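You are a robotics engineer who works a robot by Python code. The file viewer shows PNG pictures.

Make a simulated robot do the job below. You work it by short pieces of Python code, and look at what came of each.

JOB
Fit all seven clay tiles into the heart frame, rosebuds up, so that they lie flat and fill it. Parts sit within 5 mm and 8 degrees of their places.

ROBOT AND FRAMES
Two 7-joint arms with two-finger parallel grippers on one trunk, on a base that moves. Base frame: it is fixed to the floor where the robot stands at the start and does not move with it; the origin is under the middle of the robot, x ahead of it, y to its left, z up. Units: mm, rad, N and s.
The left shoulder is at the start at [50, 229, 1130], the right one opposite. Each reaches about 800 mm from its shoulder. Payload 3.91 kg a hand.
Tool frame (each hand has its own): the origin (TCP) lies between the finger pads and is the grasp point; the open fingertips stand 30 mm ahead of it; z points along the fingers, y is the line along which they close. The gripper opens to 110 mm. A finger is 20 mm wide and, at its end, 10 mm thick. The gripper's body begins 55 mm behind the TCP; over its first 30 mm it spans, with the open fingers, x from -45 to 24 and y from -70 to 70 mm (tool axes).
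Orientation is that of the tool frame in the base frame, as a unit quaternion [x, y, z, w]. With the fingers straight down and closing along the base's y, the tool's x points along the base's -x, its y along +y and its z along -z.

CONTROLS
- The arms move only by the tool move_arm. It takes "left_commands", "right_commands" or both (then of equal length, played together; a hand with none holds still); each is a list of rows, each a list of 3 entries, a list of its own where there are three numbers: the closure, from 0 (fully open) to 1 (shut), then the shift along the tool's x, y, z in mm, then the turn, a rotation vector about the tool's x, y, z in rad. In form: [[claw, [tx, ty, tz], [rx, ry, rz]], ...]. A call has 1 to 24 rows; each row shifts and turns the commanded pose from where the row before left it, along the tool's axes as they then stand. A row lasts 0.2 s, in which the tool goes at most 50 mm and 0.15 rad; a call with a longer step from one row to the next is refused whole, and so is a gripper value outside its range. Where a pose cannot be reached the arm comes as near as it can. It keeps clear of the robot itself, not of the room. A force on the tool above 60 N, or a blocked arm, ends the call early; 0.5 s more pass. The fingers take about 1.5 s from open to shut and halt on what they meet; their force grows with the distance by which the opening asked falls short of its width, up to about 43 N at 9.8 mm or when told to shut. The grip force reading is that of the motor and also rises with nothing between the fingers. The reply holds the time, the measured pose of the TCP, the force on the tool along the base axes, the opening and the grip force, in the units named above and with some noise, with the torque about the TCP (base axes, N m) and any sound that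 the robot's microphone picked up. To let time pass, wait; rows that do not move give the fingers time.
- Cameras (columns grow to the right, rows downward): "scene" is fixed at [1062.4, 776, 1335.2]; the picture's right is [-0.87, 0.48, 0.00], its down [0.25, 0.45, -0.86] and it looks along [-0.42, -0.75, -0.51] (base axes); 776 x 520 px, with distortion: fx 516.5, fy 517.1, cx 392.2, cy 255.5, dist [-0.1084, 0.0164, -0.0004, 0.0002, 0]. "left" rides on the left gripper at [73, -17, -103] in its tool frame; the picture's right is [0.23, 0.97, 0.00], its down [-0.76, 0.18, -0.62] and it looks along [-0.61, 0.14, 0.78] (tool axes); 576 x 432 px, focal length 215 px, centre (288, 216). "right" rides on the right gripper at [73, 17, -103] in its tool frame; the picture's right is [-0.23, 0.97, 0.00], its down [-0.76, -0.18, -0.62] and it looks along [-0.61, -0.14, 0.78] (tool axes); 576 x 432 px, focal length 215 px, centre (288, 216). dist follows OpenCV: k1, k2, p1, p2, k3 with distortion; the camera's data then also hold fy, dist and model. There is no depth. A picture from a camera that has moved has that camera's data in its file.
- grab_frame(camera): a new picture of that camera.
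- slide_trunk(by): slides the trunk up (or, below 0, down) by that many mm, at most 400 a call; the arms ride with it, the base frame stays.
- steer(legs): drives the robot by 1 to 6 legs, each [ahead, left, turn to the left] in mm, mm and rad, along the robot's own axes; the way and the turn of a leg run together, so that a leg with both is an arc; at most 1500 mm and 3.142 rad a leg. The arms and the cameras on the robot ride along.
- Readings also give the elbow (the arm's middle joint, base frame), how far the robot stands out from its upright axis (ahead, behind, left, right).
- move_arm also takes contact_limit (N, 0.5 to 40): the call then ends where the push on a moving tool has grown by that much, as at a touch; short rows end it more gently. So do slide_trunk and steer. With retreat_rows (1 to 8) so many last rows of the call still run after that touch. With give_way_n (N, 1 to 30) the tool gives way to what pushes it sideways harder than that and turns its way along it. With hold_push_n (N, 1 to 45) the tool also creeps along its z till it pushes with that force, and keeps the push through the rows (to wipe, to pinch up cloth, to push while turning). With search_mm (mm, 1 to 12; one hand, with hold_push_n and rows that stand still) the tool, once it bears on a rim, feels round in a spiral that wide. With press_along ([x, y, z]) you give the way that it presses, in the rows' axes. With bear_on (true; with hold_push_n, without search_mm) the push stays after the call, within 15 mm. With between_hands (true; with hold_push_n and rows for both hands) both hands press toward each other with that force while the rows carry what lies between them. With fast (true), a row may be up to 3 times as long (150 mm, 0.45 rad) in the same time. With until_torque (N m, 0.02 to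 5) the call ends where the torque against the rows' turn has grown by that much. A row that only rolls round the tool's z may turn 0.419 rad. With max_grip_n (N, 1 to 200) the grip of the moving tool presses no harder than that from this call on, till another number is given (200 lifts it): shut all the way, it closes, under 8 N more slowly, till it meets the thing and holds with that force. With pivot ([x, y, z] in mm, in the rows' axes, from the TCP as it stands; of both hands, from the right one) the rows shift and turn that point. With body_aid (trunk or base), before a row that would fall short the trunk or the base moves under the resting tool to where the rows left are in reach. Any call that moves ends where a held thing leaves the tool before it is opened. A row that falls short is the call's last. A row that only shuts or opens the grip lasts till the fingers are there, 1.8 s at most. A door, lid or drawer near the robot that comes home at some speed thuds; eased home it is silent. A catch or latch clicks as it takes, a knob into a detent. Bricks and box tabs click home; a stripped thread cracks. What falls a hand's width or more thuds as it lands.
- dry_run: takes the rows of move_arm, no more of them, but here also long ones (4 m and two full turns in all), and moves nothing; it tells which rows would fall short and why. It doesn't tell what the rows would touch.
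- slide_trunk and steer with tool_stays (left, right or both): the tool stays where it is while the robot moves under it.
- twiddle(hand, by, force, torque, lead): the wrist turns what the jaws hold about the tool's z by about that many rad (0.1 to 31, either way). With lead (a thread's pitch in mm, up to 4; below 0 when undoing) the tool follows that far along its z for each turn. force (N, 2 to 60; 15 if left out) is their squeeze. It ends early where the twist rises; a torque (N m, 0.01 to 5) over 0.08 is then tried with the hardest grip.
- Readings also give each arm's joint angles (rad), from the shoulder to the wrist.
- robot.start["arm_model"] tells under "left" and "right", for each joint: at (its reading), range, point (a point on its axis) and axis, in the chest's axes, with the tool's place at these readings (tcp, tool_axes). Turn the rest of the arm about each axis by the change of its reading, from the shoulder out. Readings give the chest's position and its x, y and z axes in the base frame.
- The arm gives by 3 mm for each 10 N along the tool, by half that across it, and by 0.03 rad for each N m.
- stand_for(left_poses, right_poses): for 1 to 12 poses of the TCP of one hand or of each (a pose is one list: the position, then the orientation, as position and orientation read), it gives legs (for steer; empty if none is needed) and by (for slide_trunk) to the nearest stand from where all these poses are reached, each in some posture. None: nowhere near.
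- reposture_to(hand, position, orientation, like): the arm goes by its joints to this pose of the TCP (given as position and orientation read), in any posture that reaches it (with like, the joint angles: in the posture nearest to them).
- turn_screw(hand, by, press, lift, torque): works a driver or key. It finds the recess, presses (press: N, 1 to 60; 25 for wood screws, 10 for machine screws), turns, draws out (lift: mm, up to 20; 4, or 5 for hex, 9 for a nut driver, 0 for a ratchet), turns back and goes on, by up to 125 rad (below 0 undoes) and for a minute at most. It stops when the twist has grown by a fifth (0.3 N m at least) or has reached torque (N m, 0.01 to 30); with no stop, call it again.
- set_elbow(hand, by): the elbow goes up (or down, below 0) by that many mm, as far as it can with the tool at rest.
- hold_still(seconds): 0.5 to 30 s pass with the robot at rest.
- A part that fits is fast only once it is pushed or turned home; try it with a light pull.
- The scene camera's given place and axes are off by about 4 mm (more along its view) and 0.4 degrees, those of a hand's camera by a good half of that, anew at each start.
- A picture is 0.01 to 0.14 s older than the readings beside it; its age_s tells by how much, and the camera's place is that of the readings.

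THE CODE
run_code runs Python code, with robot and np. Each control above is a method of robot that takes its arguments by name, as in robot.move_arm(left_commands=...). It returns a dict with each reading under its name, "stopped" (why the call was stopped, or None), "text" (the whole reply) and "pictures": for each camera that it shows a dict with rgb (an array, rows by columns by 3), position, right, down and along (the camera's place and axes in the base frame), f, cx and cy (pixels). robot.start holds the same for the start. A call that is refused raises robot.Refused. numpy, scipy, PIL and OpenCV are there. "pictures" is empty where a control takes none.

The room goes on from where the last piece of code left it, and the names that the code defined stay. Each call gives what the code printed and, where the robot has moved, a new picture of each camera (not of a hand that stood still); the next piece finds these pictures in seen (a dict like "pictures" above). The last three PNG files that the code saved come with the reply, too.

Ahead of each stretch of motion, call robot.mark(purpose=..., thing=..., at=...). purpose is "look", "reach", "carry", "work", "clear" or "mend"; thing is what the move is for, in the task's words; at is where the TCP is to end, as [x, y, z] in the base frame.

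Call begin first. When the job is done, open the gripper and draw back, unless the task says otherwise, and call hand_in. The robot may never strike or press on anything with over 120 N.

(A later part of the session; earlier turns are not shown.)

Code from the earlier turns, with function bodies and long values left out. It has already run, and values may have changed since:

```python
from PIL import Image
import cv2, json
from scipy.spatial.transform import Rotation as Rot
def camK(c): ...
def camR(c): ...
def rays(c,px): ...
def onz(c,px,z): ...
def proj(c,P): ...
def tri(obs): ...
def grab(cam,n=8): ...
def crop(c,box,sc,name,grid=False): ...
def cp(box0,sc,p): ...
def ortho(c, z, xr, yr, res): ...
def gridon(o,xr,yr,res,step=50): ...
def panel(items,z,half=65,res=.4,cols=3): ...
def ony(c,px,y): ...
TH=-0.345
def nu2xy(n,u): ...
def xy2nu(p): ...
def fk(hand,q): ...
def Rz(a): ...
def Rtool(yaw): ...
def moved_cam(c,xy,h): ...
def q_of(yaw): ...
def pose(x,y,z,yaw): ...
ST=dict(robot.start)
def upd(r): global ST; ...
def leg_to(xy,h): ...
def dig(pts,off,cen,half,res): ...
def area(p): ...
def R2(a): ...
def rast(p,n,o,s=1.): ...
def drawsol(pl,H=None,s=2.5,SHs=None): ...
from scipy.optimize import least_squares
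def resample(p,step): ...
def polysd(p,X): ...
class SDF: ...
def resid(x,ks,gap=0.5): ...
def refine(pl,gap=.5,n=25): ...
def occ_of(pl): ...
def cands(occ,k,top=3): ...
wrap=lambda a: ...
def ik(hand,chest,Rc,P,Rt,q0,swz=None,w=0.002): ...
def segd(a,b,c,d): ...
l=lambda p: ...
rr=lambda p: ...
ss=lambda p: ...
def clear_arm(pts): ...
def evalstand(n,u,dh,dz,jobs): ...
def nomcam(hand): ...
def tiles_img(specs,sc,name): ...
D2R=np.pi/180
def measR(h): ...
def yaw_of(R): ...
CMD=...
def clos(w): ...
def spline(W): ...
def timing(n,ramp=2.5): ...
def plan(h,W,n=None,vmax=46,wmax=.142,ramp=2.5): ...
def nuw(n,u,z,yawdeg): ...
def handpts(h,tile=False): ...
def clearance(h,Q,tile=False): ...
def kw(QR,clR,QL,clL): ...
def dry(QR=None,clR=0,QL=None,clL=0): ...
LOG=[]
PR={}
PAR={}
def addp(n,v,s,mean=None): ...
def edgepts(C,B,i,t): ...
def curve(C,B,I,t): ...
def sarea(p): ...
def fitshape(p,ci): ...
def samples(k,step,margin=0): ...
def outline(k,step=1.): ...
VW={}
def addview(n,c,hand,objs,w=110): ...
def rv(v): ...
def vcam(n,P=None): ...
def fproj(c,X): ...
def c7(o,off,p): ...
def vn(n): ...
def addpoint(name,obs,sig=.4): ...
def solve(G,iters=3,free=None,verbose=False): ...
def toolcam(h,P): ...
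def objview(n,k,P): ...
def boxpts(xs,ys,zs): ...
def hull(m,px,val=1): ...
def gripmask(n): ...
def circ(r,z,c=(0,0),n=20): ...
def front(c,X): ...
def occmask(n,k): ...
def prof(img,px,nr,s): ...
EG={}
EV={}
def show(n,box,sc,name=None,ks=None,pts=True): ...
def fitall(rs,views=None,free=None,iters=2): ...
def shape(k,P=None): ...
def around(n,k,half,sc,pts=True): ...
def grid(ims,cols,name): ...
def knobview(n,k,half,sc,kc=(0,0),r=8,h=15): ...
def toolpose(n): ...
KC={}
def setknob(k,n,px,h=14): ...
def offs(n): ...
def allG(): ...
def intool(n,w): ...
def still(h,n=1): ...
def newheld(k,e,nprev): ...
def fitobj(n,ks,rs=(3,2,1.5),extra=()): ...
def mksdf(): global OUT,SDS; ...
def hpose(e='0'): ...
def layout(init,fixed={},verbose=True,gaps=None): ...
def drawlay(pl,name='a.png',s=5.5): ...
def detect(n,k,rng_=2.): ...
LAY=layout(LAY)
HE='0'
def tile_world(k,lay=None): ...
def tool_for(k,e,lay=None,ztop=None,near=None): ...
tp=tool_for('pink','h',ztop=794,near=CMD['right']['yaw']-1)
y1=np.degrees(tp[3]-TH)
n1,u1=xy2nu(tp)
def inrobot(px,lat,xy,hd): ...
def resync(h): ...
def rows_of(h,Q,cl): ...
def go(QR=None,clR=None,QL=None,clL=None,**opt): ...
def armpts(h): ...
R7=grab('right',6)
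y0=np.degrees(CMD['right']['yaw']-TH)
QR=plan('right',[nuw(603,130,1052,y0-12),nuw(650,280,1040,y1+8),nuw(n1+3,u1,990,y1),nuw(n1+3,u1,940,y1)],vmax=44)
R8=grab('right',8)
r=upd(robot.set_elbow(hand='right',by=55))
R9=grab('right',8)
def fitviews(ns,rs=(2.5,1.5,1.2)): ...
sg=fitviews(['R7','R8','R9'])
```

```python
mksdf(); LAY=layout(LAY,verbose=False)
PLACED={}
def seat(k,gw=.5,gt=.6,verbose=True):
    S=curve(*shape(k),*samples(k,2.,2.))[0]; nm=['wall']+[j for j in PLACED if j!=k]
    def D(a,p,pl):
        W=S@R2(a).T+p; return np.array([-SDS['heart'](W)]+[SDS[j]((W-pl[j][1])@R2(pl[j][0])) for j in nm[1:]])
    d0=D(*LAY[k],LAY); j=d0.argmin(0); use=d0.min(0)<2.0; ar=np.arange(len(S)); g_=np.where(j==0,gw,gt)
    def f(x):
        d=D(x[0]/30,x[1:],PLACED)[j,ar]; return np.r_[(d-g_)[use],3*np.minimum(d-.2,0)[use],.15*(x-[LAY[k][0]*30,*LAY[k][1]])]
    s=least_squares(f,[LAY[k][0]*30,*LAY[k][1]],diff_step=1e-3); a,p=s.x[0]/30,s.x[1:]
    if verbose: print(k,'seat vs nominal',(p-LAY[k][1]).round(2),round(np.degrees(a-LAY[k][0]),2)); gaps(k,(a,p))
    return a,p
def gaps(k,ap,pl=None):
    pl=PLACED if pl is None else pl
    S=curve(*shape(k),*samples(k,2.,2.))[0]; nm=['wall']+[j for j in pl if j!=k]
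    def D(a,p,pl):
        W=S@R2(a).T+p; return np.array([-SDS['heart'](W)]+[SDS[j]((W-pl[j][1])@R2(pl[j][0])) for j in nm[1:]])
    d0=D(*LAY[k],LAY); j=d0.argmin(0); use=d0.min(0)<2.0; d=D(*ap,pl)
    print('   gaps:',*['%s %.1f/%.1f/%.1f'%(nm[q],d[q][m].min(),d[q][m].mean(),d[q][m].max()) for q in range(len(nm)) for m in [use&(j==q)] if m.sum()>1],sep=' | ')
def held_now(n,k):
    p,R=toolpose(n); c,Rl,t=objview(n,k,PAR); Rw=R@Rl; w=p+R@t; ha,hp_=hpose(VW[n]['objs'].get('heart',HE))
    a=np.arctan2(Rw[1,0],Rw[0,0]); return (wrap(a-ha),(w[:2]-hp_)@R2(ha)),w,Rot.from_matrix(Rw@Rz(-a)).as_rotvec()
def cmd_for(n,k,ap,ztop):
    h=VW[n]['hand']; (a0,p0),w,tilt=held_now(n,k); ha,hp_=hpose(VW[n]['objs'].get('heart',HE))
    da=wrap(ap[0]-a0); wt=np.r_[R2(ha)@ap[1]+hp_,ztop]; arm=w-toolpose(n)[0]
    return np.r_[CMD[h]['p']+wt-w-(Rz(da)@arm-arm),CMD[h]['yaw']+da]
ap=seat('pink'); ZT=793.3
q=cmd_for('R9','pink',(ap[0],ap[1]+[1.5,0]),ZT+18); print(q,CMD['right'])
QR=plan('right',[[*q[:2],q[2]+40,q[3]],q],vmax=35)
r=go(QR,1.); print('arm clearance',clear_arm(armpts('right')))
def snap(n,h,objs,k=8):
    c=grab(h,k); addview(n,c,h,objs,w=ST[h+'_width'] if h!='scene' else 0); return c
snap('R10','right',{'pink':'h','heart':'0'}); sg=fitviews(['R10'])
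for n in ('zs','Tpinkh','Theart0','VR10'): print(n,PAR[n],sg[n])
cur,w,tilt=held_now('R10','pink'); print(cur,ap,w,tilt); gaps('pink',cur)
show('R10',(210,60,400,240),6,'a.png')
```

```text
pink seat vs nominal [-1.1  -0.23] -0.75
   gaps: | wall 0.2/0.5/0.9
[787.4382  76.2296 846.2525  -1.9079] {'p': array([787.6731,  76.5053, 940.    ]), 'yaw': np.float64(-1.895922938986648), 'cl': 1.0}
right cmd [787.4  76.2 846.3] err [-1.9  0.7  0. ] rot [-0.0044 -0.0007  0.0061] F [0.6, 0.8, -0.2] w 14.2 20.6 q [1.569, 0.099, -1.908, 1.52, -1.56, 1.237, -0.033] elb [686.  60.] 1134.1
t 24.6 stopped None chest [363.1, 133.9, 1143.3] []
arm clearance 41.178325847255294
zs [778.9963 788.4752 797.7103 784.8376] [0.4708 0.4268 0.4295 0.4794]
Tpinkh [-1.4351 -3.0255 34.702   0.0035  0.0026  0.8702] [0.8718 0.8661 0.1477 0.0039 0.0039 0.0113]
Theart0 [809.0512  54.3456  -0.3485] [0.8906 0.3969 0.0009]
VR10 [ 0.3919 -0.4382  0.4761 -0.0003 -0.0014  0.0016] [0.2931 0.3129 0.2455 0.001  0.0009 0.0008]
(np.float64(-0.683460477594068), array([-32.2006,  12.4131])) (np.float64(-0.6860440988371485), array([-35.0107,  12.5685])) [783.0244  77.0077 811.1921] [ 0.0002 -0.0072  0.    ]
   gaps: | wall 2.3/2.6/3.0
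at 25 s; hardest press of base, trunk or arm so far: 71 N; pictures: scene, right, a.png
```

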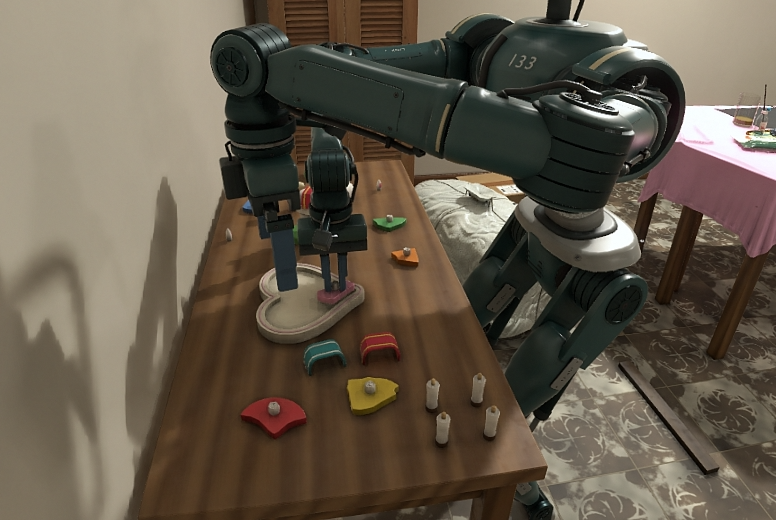

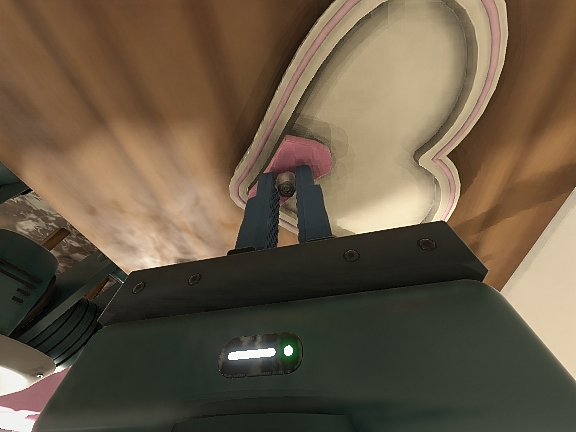

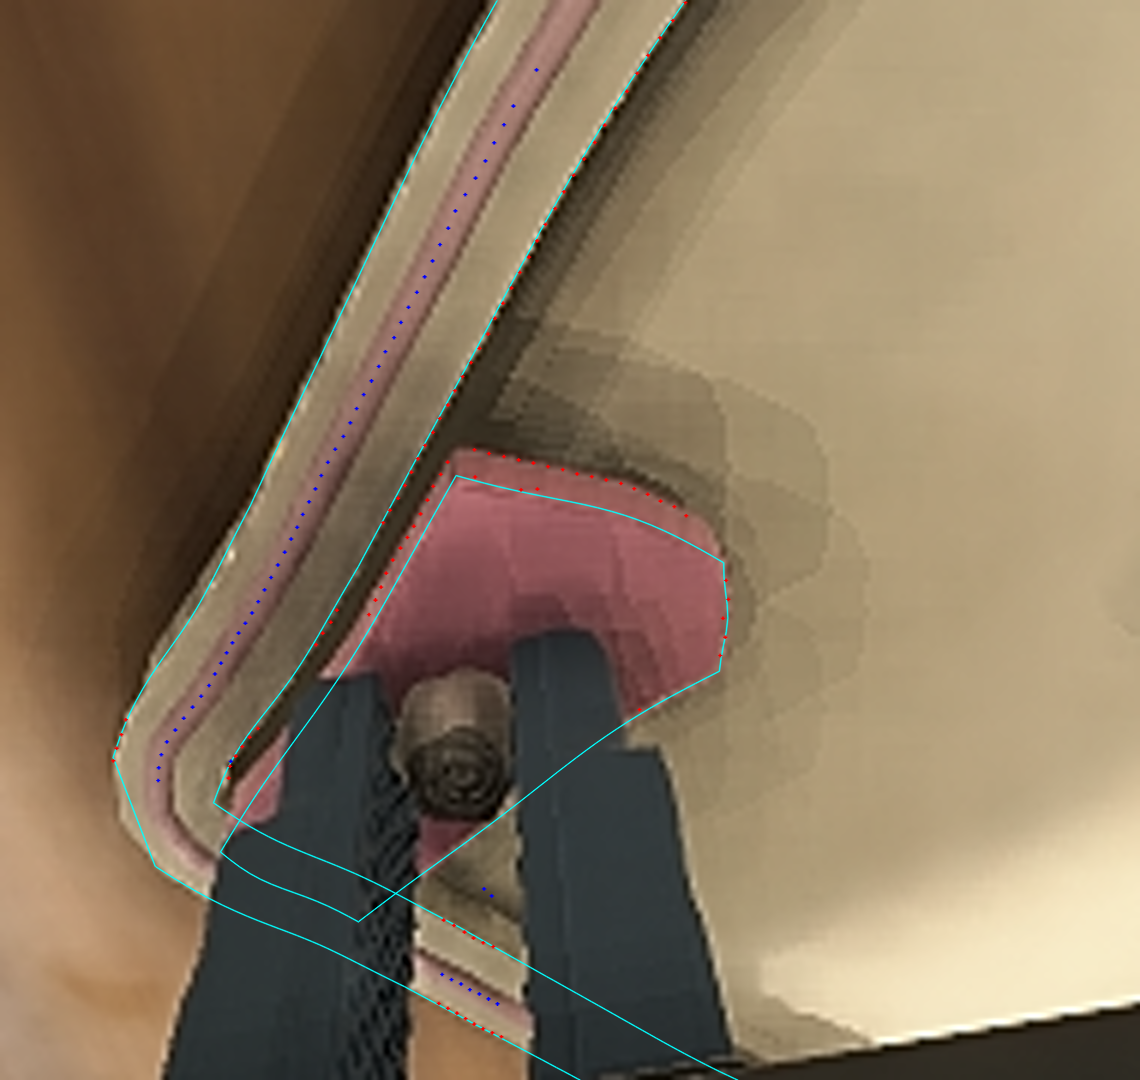

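```python
def seq(*keys):
    # keys: (pose, rows) pairs, straight pieces
    out=[]; prev=keys[0]
    for q,n in keys[1:]:
        out+=[prev+(q-prev)*(i+1)/n for i in range(n)]; prev=q
    return np.array(out)
def here(h): return np.r_[CMD[h]['p'],CMD[h]['yaw']]
qa=cmd_for('R10','pink',(ap[0],ap[1]+[1.5,0]),798); qb=cmd_for('R10','pink',ap,796); qc=cmd_for('R10','pink',ap,791.5)
QR=seq(here('right'),(qa,3),(qb,2),(qc,5))
r=go(QR,1.,contact_limit=3); print(r['text'])
snap('R11','right',{'pink':'h','heart':'0'}); sg=fitviews(['R11'],(1.5,1.2))
for n in ('zs','Tpinkh','Theart0','VR11'): print(n,PAR[n],sg[n])
cur,w,tilt=held_now('R11','pink'); print(cur,ap,w,tilt); gaps('pink',cur)
show('R11',(210,60,400,240),6,'a.png'); crop(VW['R11']['c'],(210,100,350,240),8,'b.png')
```

```text
right cmd [784.9  77.3 826.6] err [-0.1  0.2  9.7] rot [-0.0016 -0.0012  0.0087] F [-0.3, 0.1, 0.4] w 14.2 20.3 q [1.55, 0.094, -1.92, 1.51, -1.576, 1.222, -0.035] elb [683.  59.] 1128.0
t 26.0 stopped stopped in row 5 (right hand): the force on the tool changed by as much as was asked; the commanded pose now lies on the row's line, as far along as the tool got chest [363.1, 133.9, 1143.3] []
t: 26.0
left_position: [933.8, 276.9, 1055.1]
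left_orientation: [0.068, 0.998, -0.001, -0.001]
left_contact_force: [-0.3, 1.7, -0.2]
left_torque: [-0.02, -0.03, 0.0]
left_width: 110.1
left_grasp_force: 0.0
left_joint angles: [1.754, 0.768, -1.527, 1.426, -1.461, 1.759, -2.389]
left_elbow: [733.5, 494.8, 1184.9]
right_position: [784.8, 77.5, 836.3]
right_orientation: [0.814, 0.581, 0.0, 0.001]
right_contact_force: [-0.3, 0.1, 0.4]
right_torque: [-0.03, 0.04, 0.0]
right_width: 14.2
right_grasp_force: 20.3
right_joint angles: [1.55, 0.094, -1.92, 1.51, -1.576, 1.222, -0.035]
right_elbow: [663.1, -175.5, 1128.0]
right joints allow a turn about the tool's z of: [2.967, -2.967]
trunk travel left (down, up): [-363.0, 140.0]
robot x, y, heading: [363.6, 134.1, -0.219]
stands out: [573.0, 295.0, 493.0, 301.0]
chest position: [363.1, 133.9, 1143.3]
chest axes: [[0.9767, -0.2145, 0.0], [0.2145, 0.9767, 0.0], [0.0, 0.0, 1.0]]
hardest press of base, trunk or arm so far: 71 N
stops so far: 1
stopped in row 5 (right hand): the force on the tool changed by as much as was asked; the commanded pose now lies on the row's line, as far along as the tool got
zs [778.9785 788.5207 797.7386 785.5893] [0.4546 0.4141 0.4147 0.4425]
Tpinkh [-1.4405 -3.0418 34.7044  0.0036  0.0029  0.8692] [0.8699 0.8647 0.1476 0.0039 0.0039 0.0111]
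Theart0 [808.992   54.3722  -0.3483] [0.8787 0.3869 0.0009]
VR11 [ 0.2496  0.0223 -0.1853 -0.0002 -0.0007  0.    ] [0.2687 0.2901 0.228  0.001  0.0009 0.0008]
(np.float64(-0.683784050920941), array([-32.7864,  12.4395])) (np.float64(-0.6860440988371485), array([-35.0107,  12.5685])) [782.4207  77.2557 800.2948] [ 0.0002 -0.0077  0.    ]
   gaps: | wall 1.9/2.2/2.6
at 26 s; hardest press of base, trunk or arm so far: 71 N; pictures: scene, right, a.png, b.png
```

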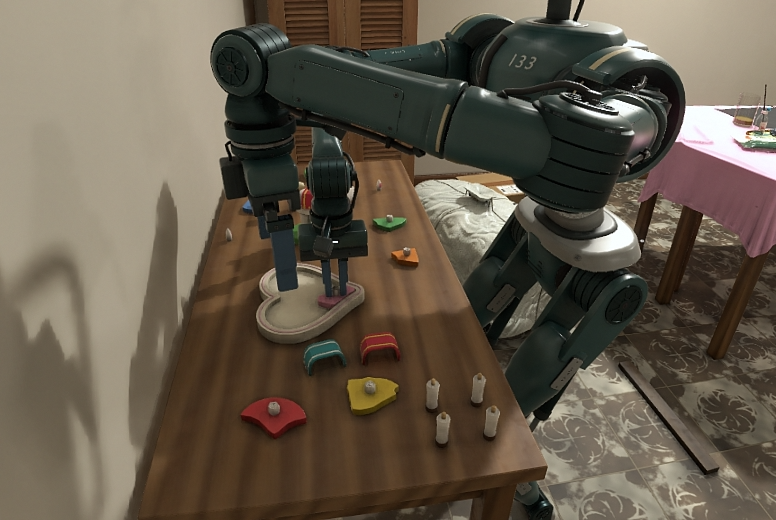

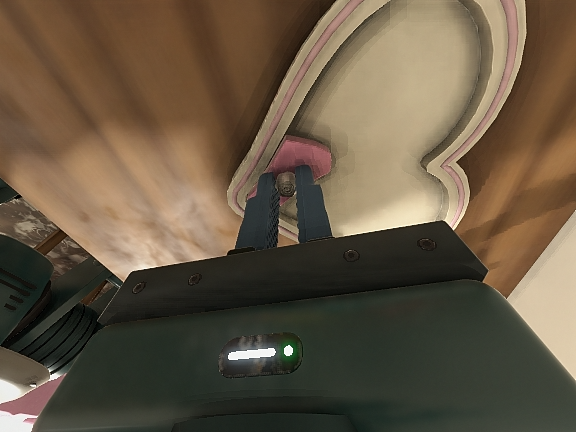

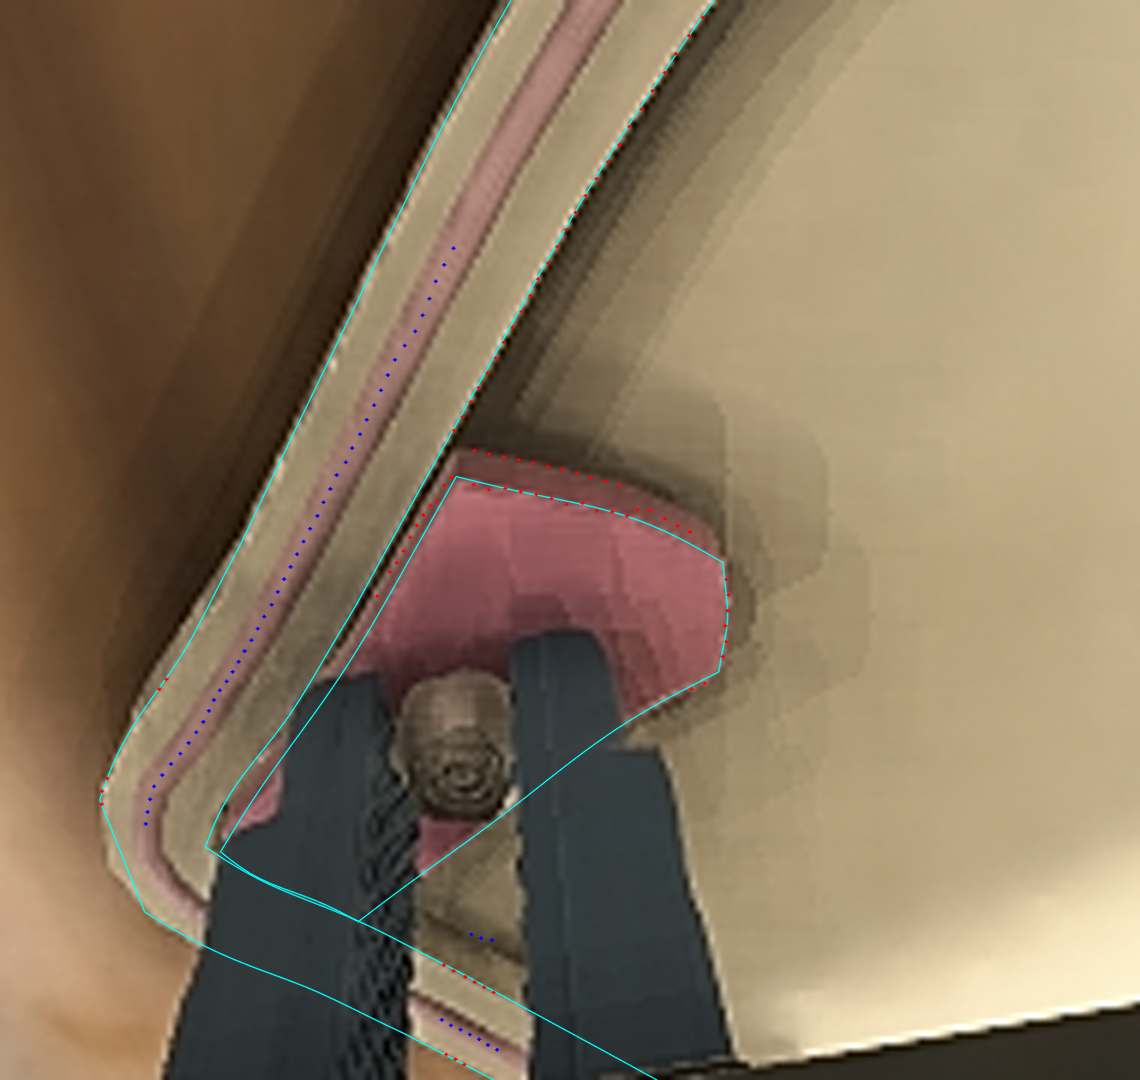

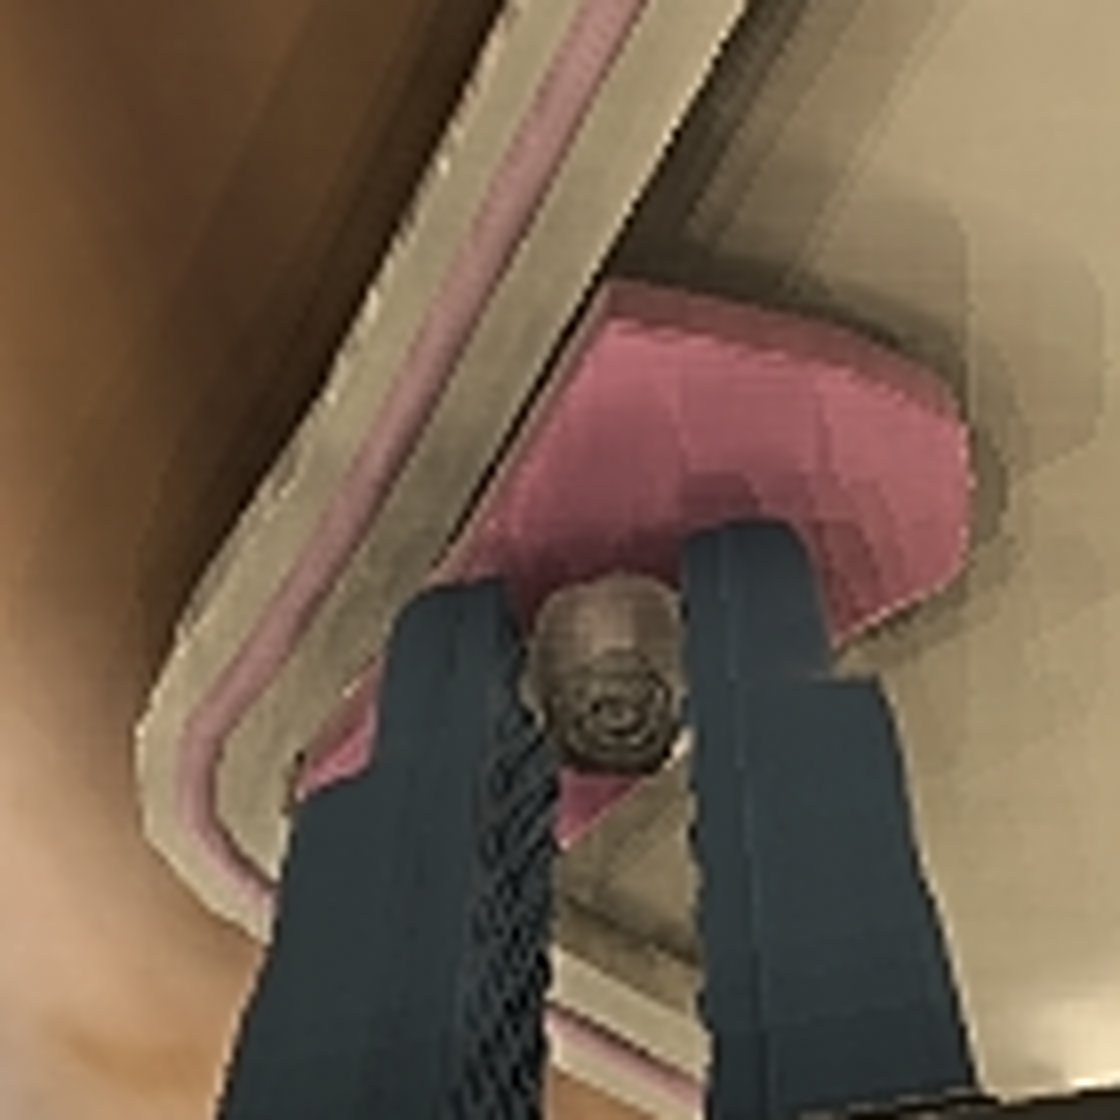

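```python
def wallstrip(n,zr=(775,803),res=.125,off=0.,sel=None):
    c=vcam(n); ha,hp_=hpose(VW[n]['objs'].get('heart','0')); p,nr=curve(*shape('heart'),*samples('heart',.5)); W=(p+off*nr)@R2(ha).T+hp_; Nw=nr@R2(ha).T
    facing=((c['position'][:2]-W)*Nw).sum(1)/(c['position'][2]-790)*(1 if off else -1)
    zs_=np.arange(zr[1],zr[0],-res); X=np.concatenate([np.broadcast_to(W[None],(len(zs_),len(W),2)),np.broadcast_to(zs_[:,None,None],(len(zs_),len(W),1))],2)
    uv=fproj(c,X.reshape(-1,3)).reshape(len(zs_),-1,2).astype(np.float32)
    im=np.clip(cv2.remap(np.asarray(VW[n]['c']['rgb'],np.float32),uv[...,0],uv[...,1],cv2.INTER_CUBIC),0,255).astype(np.uint8); im[:,facing<.15]=0
    for z in range(780,803,5): y=int((zr[1]-z)/res); im[y,::12]=(255,0,0); cv2.putText(im,str(z),(0,y),0,.4,(0,255,0))
    cv2.putText(im,n,(40,15),0,.5,(0,255,255)); return im
Image.fromarray(np.vstack([wallstrip(n) for n in ('S0','R1','R9','R10')]+[wallstrip('S0',off=14.6,zr=(772,803))])).save('a.png')
S11=grab('scene',10); crop(S11,(295,265,385,335),12,'b.png')
```

```text
at 26 s; hardest press of base, trunk or arm so far: 71 N; pictures: a.png, b.png
```

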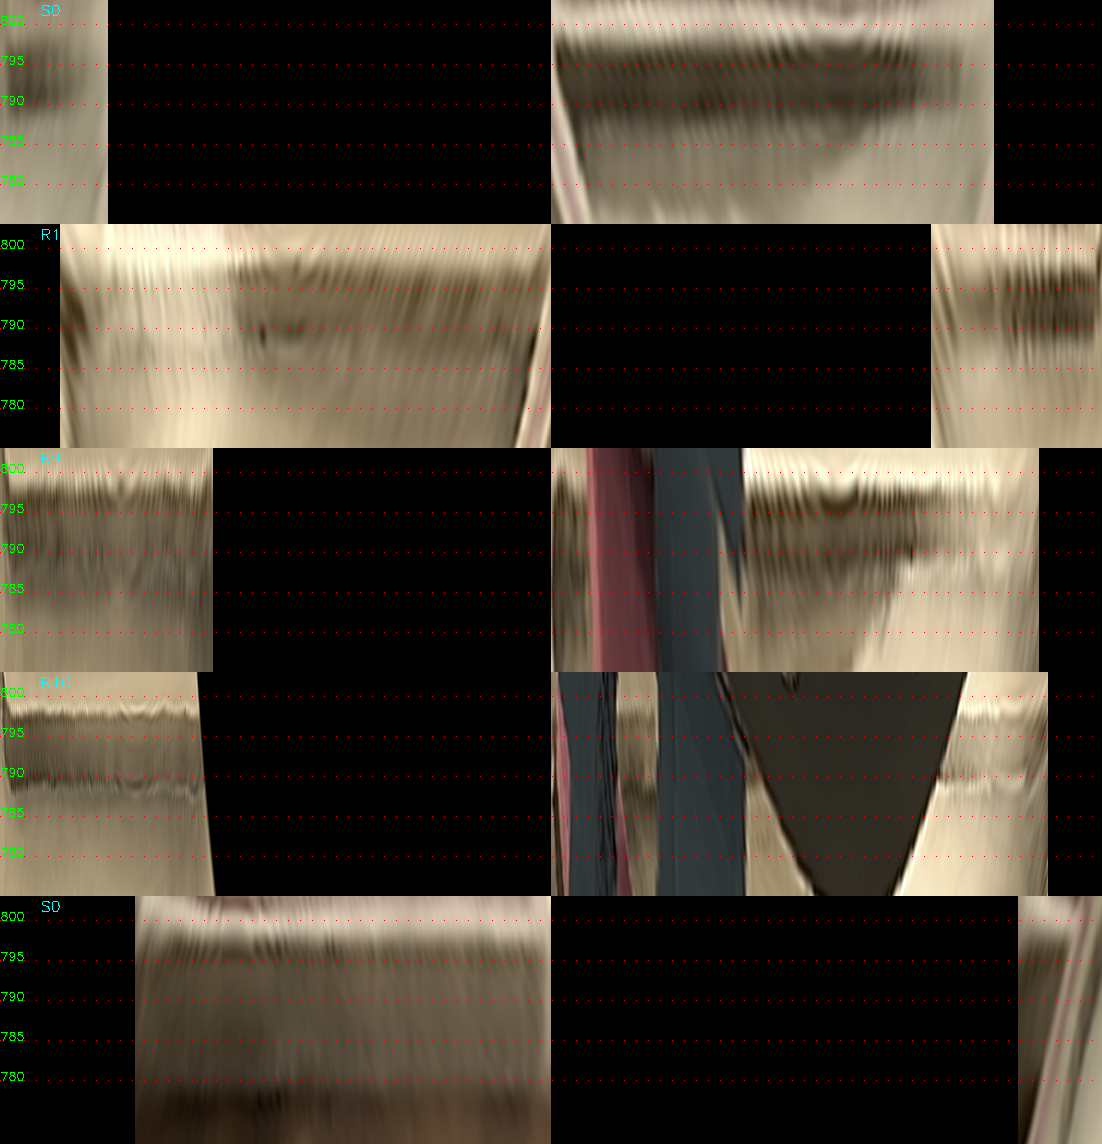

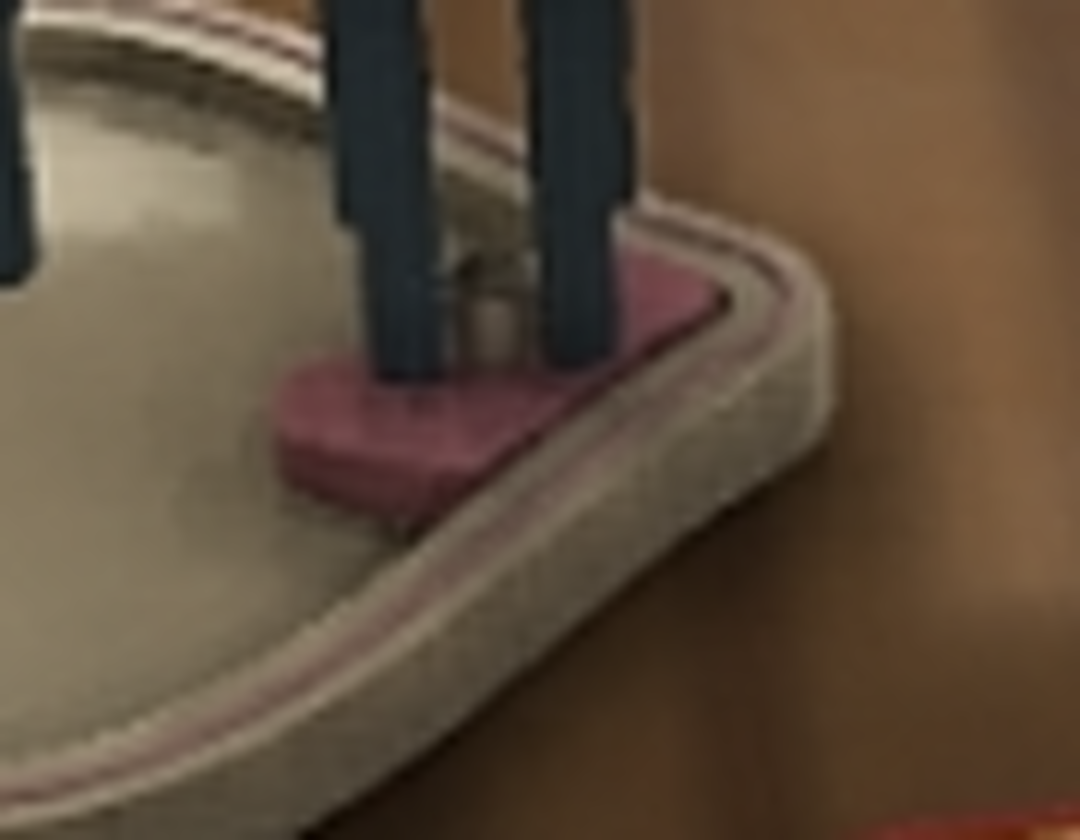

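```python
PAR['zs'][3]=789.6; PR['zs'][0][3]=789.6; PR['zs'][1][3]=.6
for n in VW:
    VW[n]['skip']=[('heart','floor')]
for key in [q for q in EG if q[2]=='floor']: del EG[key],EV[key]
_addview=addview
def addview(n,c,hand,objs,w=110):
    _addview(n,c,hand,objs,w); VW[n]['skip']=[('heart','floor')]
sg=solve(allG(),2); print(PAR['zs'])
CMD['right']['tilt']=np.zeros(3); ZT=799.3
qb=cmd_for('R11','pink',ap,ZT+.6); qc=cmd_for('R11','pink',ap,ZT-.3); print(here('right'),qc)
r=go(seq(here('right'),(qb,2),(qc,1)),1.,contact_limit=5)
snap('R12','right',{'pink':'h','heart':'0'}); sg=fitviews(['R12'],(1.5,1.2))
cur,w,tilt=held_now('R12','pink'); print(cur,ap,w,tilt); gaps('pink',cur)
crop(VW['R12']['c'],(210,100,350,240),8,'b.png')
```

```text
[778.9962 788.5368 797.7583 789.6   ]
[784.8     77.5    836.3     -1.9018] [782.7387  78.3675 834.9874  -1.9039]
right cmd [782.7  78.4 835. ] err [ 0.7 -1.1  0.5] rot [-0.0033 -0.0023 -0.0079] F [0.4, -0.3, 0.7] w 14.2 20.5 q [1.548, 0.093, -1.92, 1.511, -1.576, 1.222, -0.023] elb [683.  59.] 1128.0
t 27.5 stopped stopped in row 3 (right hand): the force on the tool changed by as much as was asked; the commanded pose now lies on the row's line, as far along as the tool got chest [363.0, 133.9, 1143.2] []
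(np.float64(-0.692873300432491), array([-33.9572,  12.8616])) (np.float64(-0.6860440988371485), array([-35.0107,  12.5685])) [781.4541  77.9303 800.5546] [ 0.0016 -0.0075  0.    ]
   gaps: | wall 0.7/1.2/2.0
at 28 s; hardest press of base, trunk or arm so far: 71 N; pictures: scene, b.png
```

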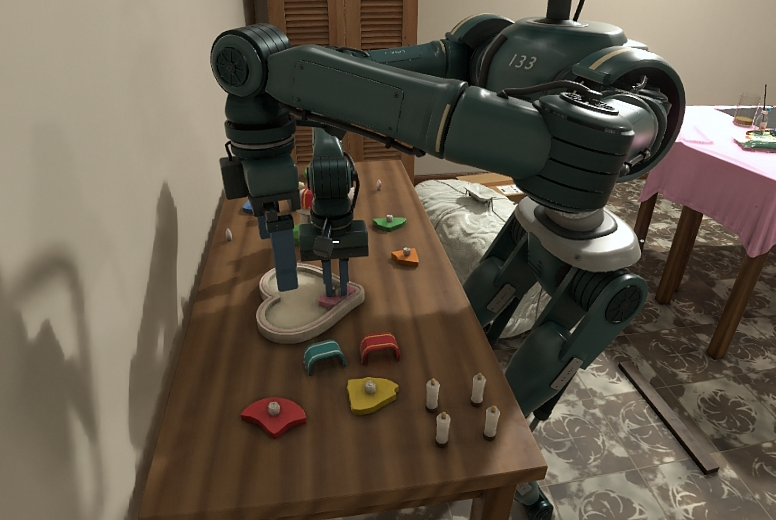

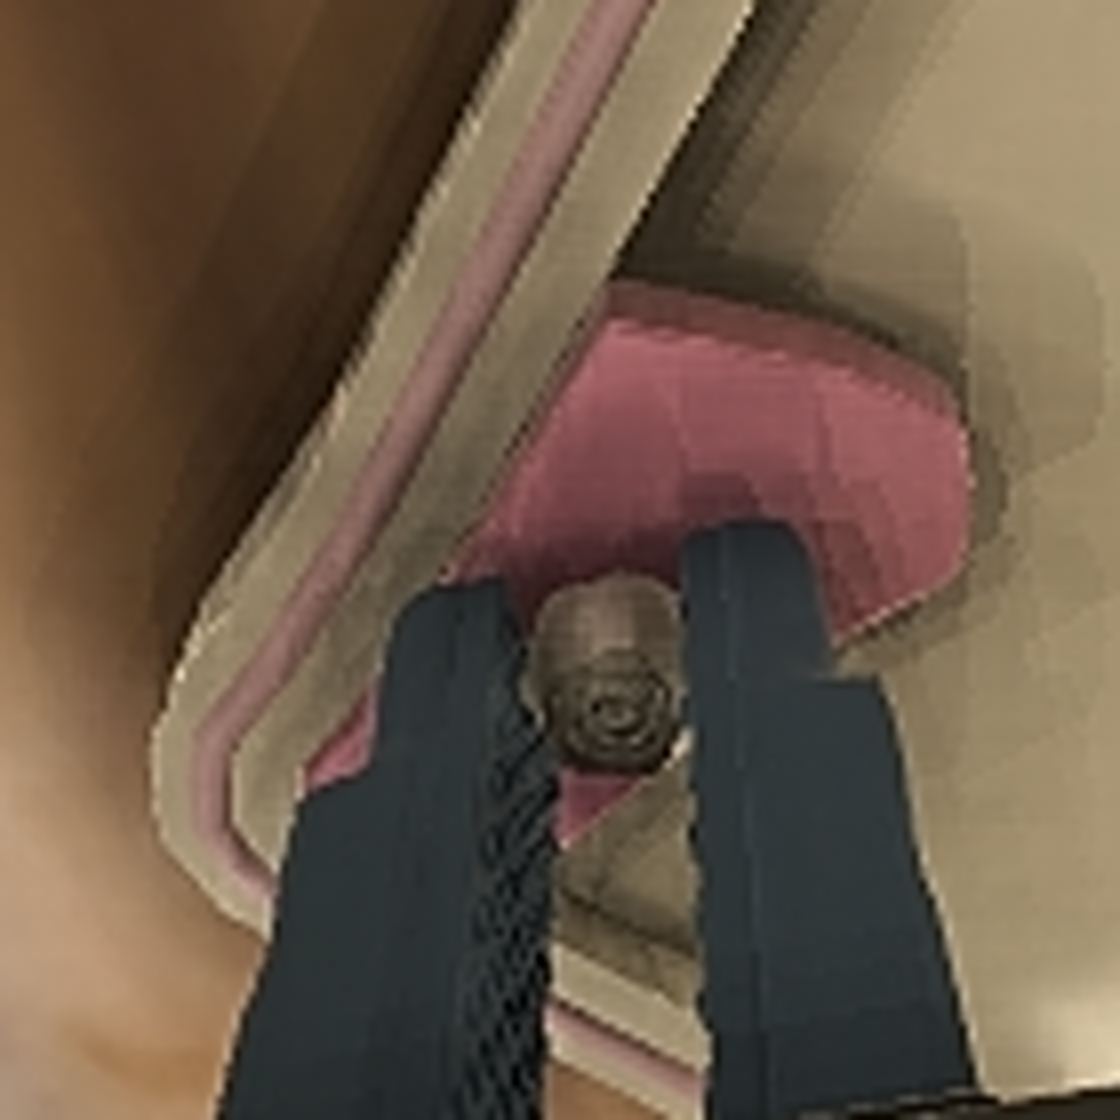

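```python
PAR['zs'][3]=790.6; PR['zs'][0][3]=790.6; ZT=800.2
PLACED['pink']=cur
def knob_world(k):
    T=PAR['T'+k+'0']; return np.r_[T[:2]+R2(T[2])@KC.get(k,np.zeros(2)),PAR['zs'][1]]
gk=knob_world('green'); print(gk,xy2nu(gk),np.degrees(tile_world('green')[0]))
for yd in (20,0,-30,-60,-90): print(yd,clearance('right',[[*gk[:2],823,TH+yd*D2R]]))
n0,u0=xy2nu(CMD['right']['p']); y0=np.degrees(CMD['right']['yaw']-TH); n1,u1=xy2nu(gk); y1=0
QR=plan('right',[nuw(n0,u0,885,y0),nuw(660,310,915,y0+12),nuw(560,220,920,y0+50),nuw(555,100,905,y1-10),nuw(n1-6,u1,880,y1)])
print(len(QR),clearance('right',QR))
QR2=np.vstack([still('right'),QR]); cl=np.r_[clos(28),clos(28),clos(28),np.zeros(len(QR)-2)]
dry(QR2,cl);
```

```text
[ 555.8391 -144.3344  788.6398] [571.8999  52.1534] -135.43310525709168
20 {'neck': 62, 'nose': 50, 'body': 51, 'head2': 147, 'body2': 65, 'wall': 327}
0 {'neck': 57, 'nose': 40, 'body': 45, 'head2': 156, 'body2': 74, 'wall': 348}
-30 {'neck': 29, 'nose': 16, 'body': 19, 'head2': 180, 'body2': 98, 'wall': 320}
-60 {'neck': 44, 'nose': 35, 'body': 26, 'head2': 156, 'body2': 95, 'wall': 315}
-90 {'neck': 43, 'nose': 25, 'body': 25, 'head2': 146, 'body2': 71, 'wall': 333}
14 {'neck': 63, 'nose': 46, 'body': 72, 'head2': 180, 'body2': 91, 'wall': 194}
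right hand would fall short: row 12, 13, 14, 15 (row 12: joint 4 at its end (1 is at the shoulder); short by 32.0 mm and 0.14 rad; the last pose is in reach with the trunk moved by 50.0 mm; with body_aid the robot looks for a place from which the rows are in reach)
at 28 s; hardest press of base, trunk or arm so far: 71 N; pictures: scene
```

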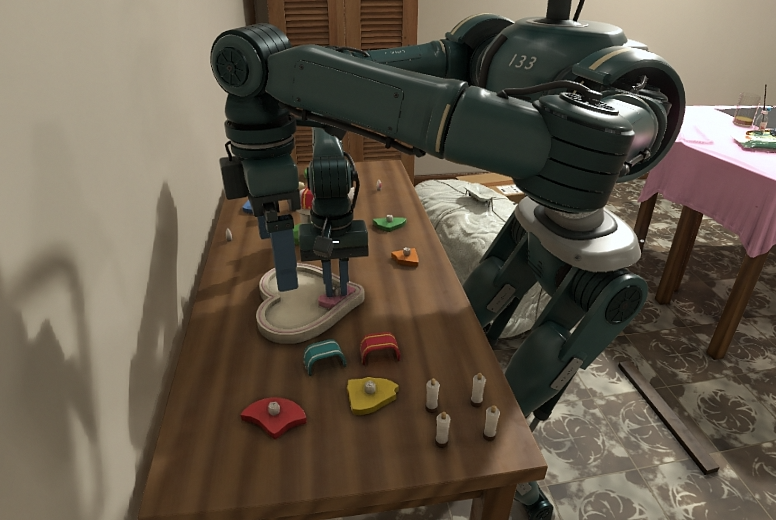

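```python
CMD['right']['tilt']=np.zeros(3)
robot.mark(purpose='clear',thing='pink clay tile',at=[float(v) for v in CMD['right']['p']+[0,0,35]])
r=go(still('right'),clos(30))
r=upd(robot.slide_trunk(by=35)); print(r['text'])
for h in ('left','right'): CMD[h]['p']=CMD[h]['p']+[0,0,35]
def newplaced(k,e,ap):
    a,p=tile_world(k,ap); addp('T'+k+e,[*p,a],[3,3,.1])
def inframe(k,e='f',he=None):
    T=PAR['T'+k+e]; ha,hp_=hpose(he or HE); return wrap(T[2]-ha),(T[:2]-hp_)@R2(ha)
newplaced('pink','f',PLACED['pink'])
snap('R13','right',{'pink':'f','heart':'0'}); sg=fitviews(['R13'],(1.5,1.2))
PLACED['pink']=inframe('pink'); print(PLACED,LAY['pink'],PAR['zs']); gaps('pink',PLACED['pink'])
show('R13',(210,60,400,240),6,'a.png')
```

```text
right cmd [783.4  77.3 835.5] err [ 0.  -0.1  0. ] rot [-0.0033 -0.0023  0.    ] F [-0.6, 0.4, -1.1] w 30.2 0.2 q [1.548, 0.094, -1.92, 1.511, -1.576, 1.222, -0.023] elb [683.  59.] 1128.0
t 28.3 stopped None chest [363.1, 133.9, 1143.3] []
t: 29.2
left_position: [932.7, 276.2, 1088.5]
left_orientation: [0.068, 0.998, -0.001, -0.001]
left_contact_force: [-0.5, 0.0, -0.7]
left_torque: [0.02, -0.01, 0.02]
left_width: 110.1
left_grasp_force: 0.0
left_joint angles: [1.759, 0.768, -1.536, 1.426, -1.456, 1.756, -2.391]
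left_elbow: [734.5, 495.2, 1221.2]
right_position: [784.0, 77.5, 870.0]
right_orientation: [0.817, 0.577, 0.0, 0.002]
right_contact_force: [0.1, 0.2, -0.6]
right_torque: [-0.02, -0.02, 0.02]
right_width: 30.2
right_grasp_force: 0.0
right_joint angles: [1.552, 0.094, -1.922, 1.515, -1.574, 1.218, -0.019]
right_elbow: [663.5, -177.2, 1165.8]
trunk travel left (down, up): [-398.0, 105.0]
robot x, y, heading: [363.6, 134.1, -0.219]
stands out: [573.0, 295.0, 493.0, 301.0]
chest position: [363.8, 134.5, 1176.8]
chest axes: [[0.9767, -0.2145, 0.0002], [0.2145, 0.9767, 0.0001], [-0.0002, 0.0, 1.0]]
hardest press of base, trunk or arm so far: 71 N
stops so far: 1
{'pink': (np.float64(-0.6933060373419018), array([-33.8642,  12.6343]))} (np.float64(-0.6729835604378565), array([-33.9064,  12.796 ])) [779.034  788.6385 797.8756 790.5596]
   gaps: | wall 1.0/1.4/1.9
at 29 s; hardest press of base, trunk or arm so far: 71 N; pictures: scene, right, left, a.png
```

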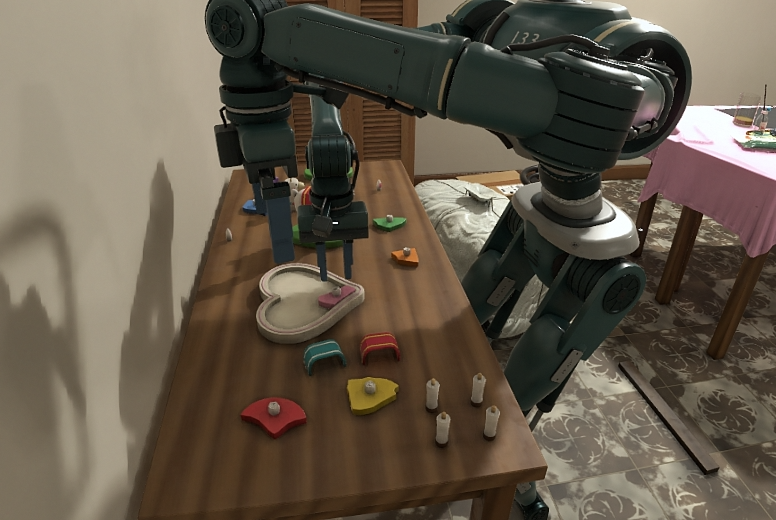

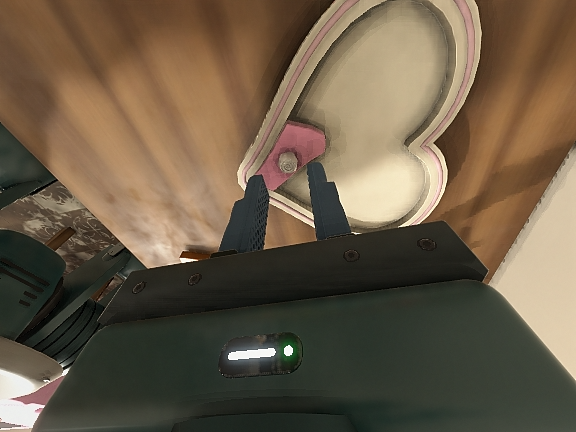

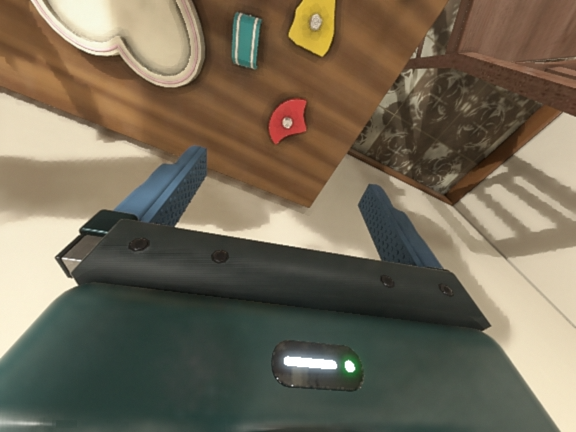

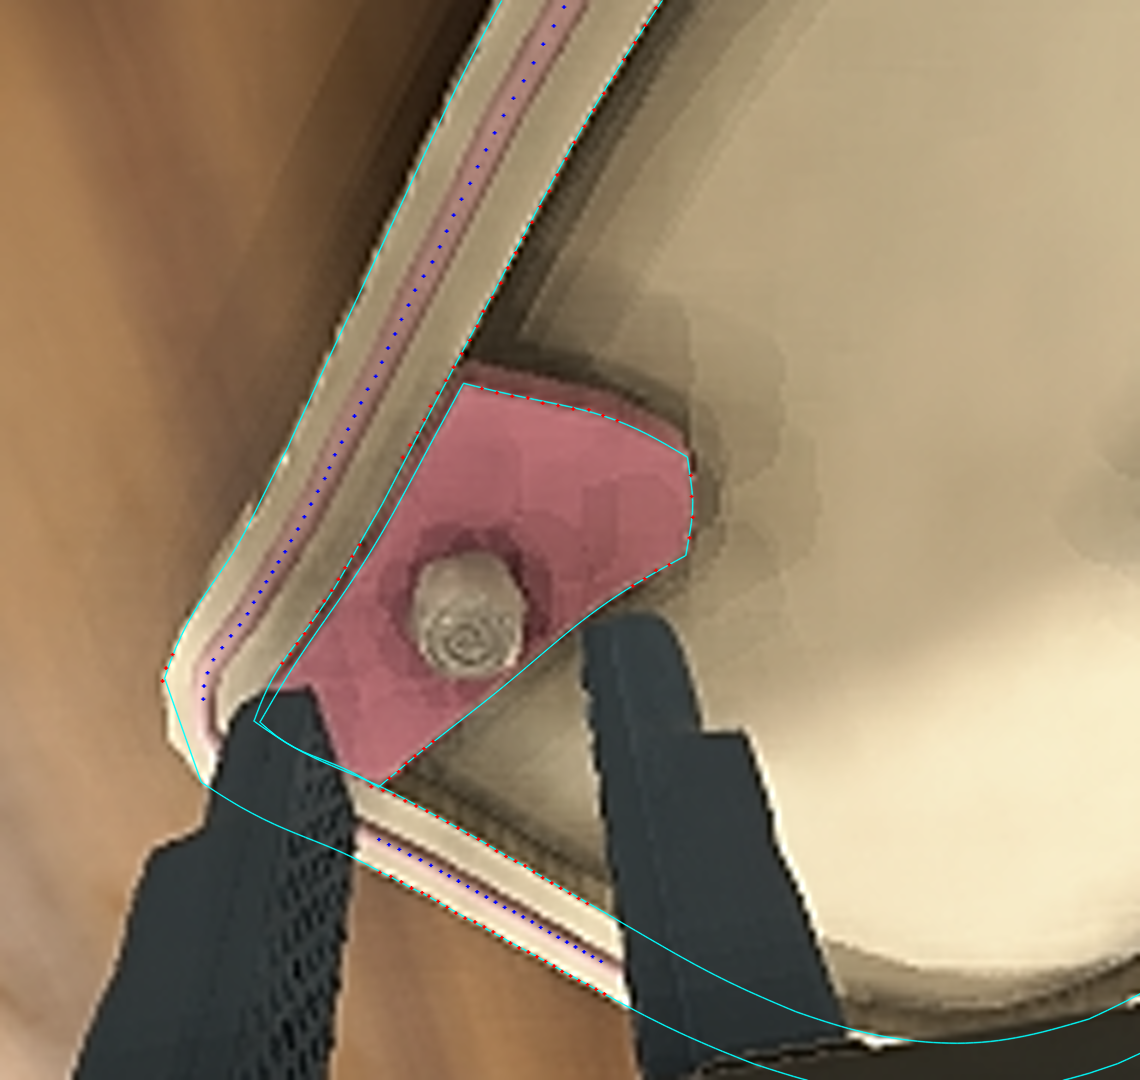

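```python
n0,u0=xy2nu(CMD['right']['p']); y0=np.degrees(CMD['right']['yaw']-TH); n1,u1=xy2nu(gk); y1=5
QR=plan('right',[nuw(680,322,895,y0+8),nuw(575,230,900,y0+45),nuw(570,120,875,y1-12),nuw(n1,u1+4,860,y1)])
print(len(QR),clearance('right',QR))
dry(QR,0.);
dry(np.vstack([QR,[*gk[:2],823,QR[-1,3]]]),0.);
```

```text
14 {'neck': 57, 'nose': 40, 'body': 60, 'head2': 165, 'body2': 79, 'wall': 201}
every row is in reach
every row is in reach
at 29 s; hardest press of base, trunk or arm so far: 71 N; pictures: scene
```

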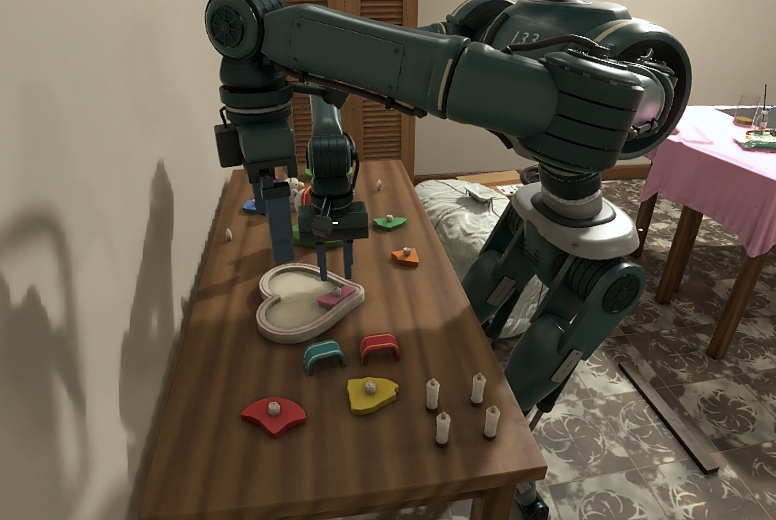

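```python
robot.mark(purpose='reach',thing='green clay tile',at=[float(gk[0]),float(gk[1]),822.])
r=go(QR,0.)
snap('R14','right',{'green':'0','orange':'0'}); sg=fitviews(['R14'])
print(PAR['VR14'],offs('R14'),PAR['zs'])
show('R14',(215,70,365,220),8,'a.png')
```

```text
right cmd [ 557.2 -140.6  860. ] err [-0.6 -1.  -2.6] rot [ 0.0059 -0.0008 -0.0029] F [0.3, 0.8, -0.1] w 109.9 0.1 q [1.571, 1.112, -2.21, 2.477, -2.098, 1.189, -1.63] elb [ 563. -221.] 1168.6
t 32.4 stopped None chest [363.5, 134.4, 1179.2] []
[-0.5985 -0.1    -0.5642 -0.0008  0.0014 -0.0017] [-0.0721 -0.5608 -2.7759] [778.8815 788.6913 797.9079 790.5587]
at 32 s; hardest press of base, trunk or arm so far: 71 N; pictures: scene, right, a.png
```

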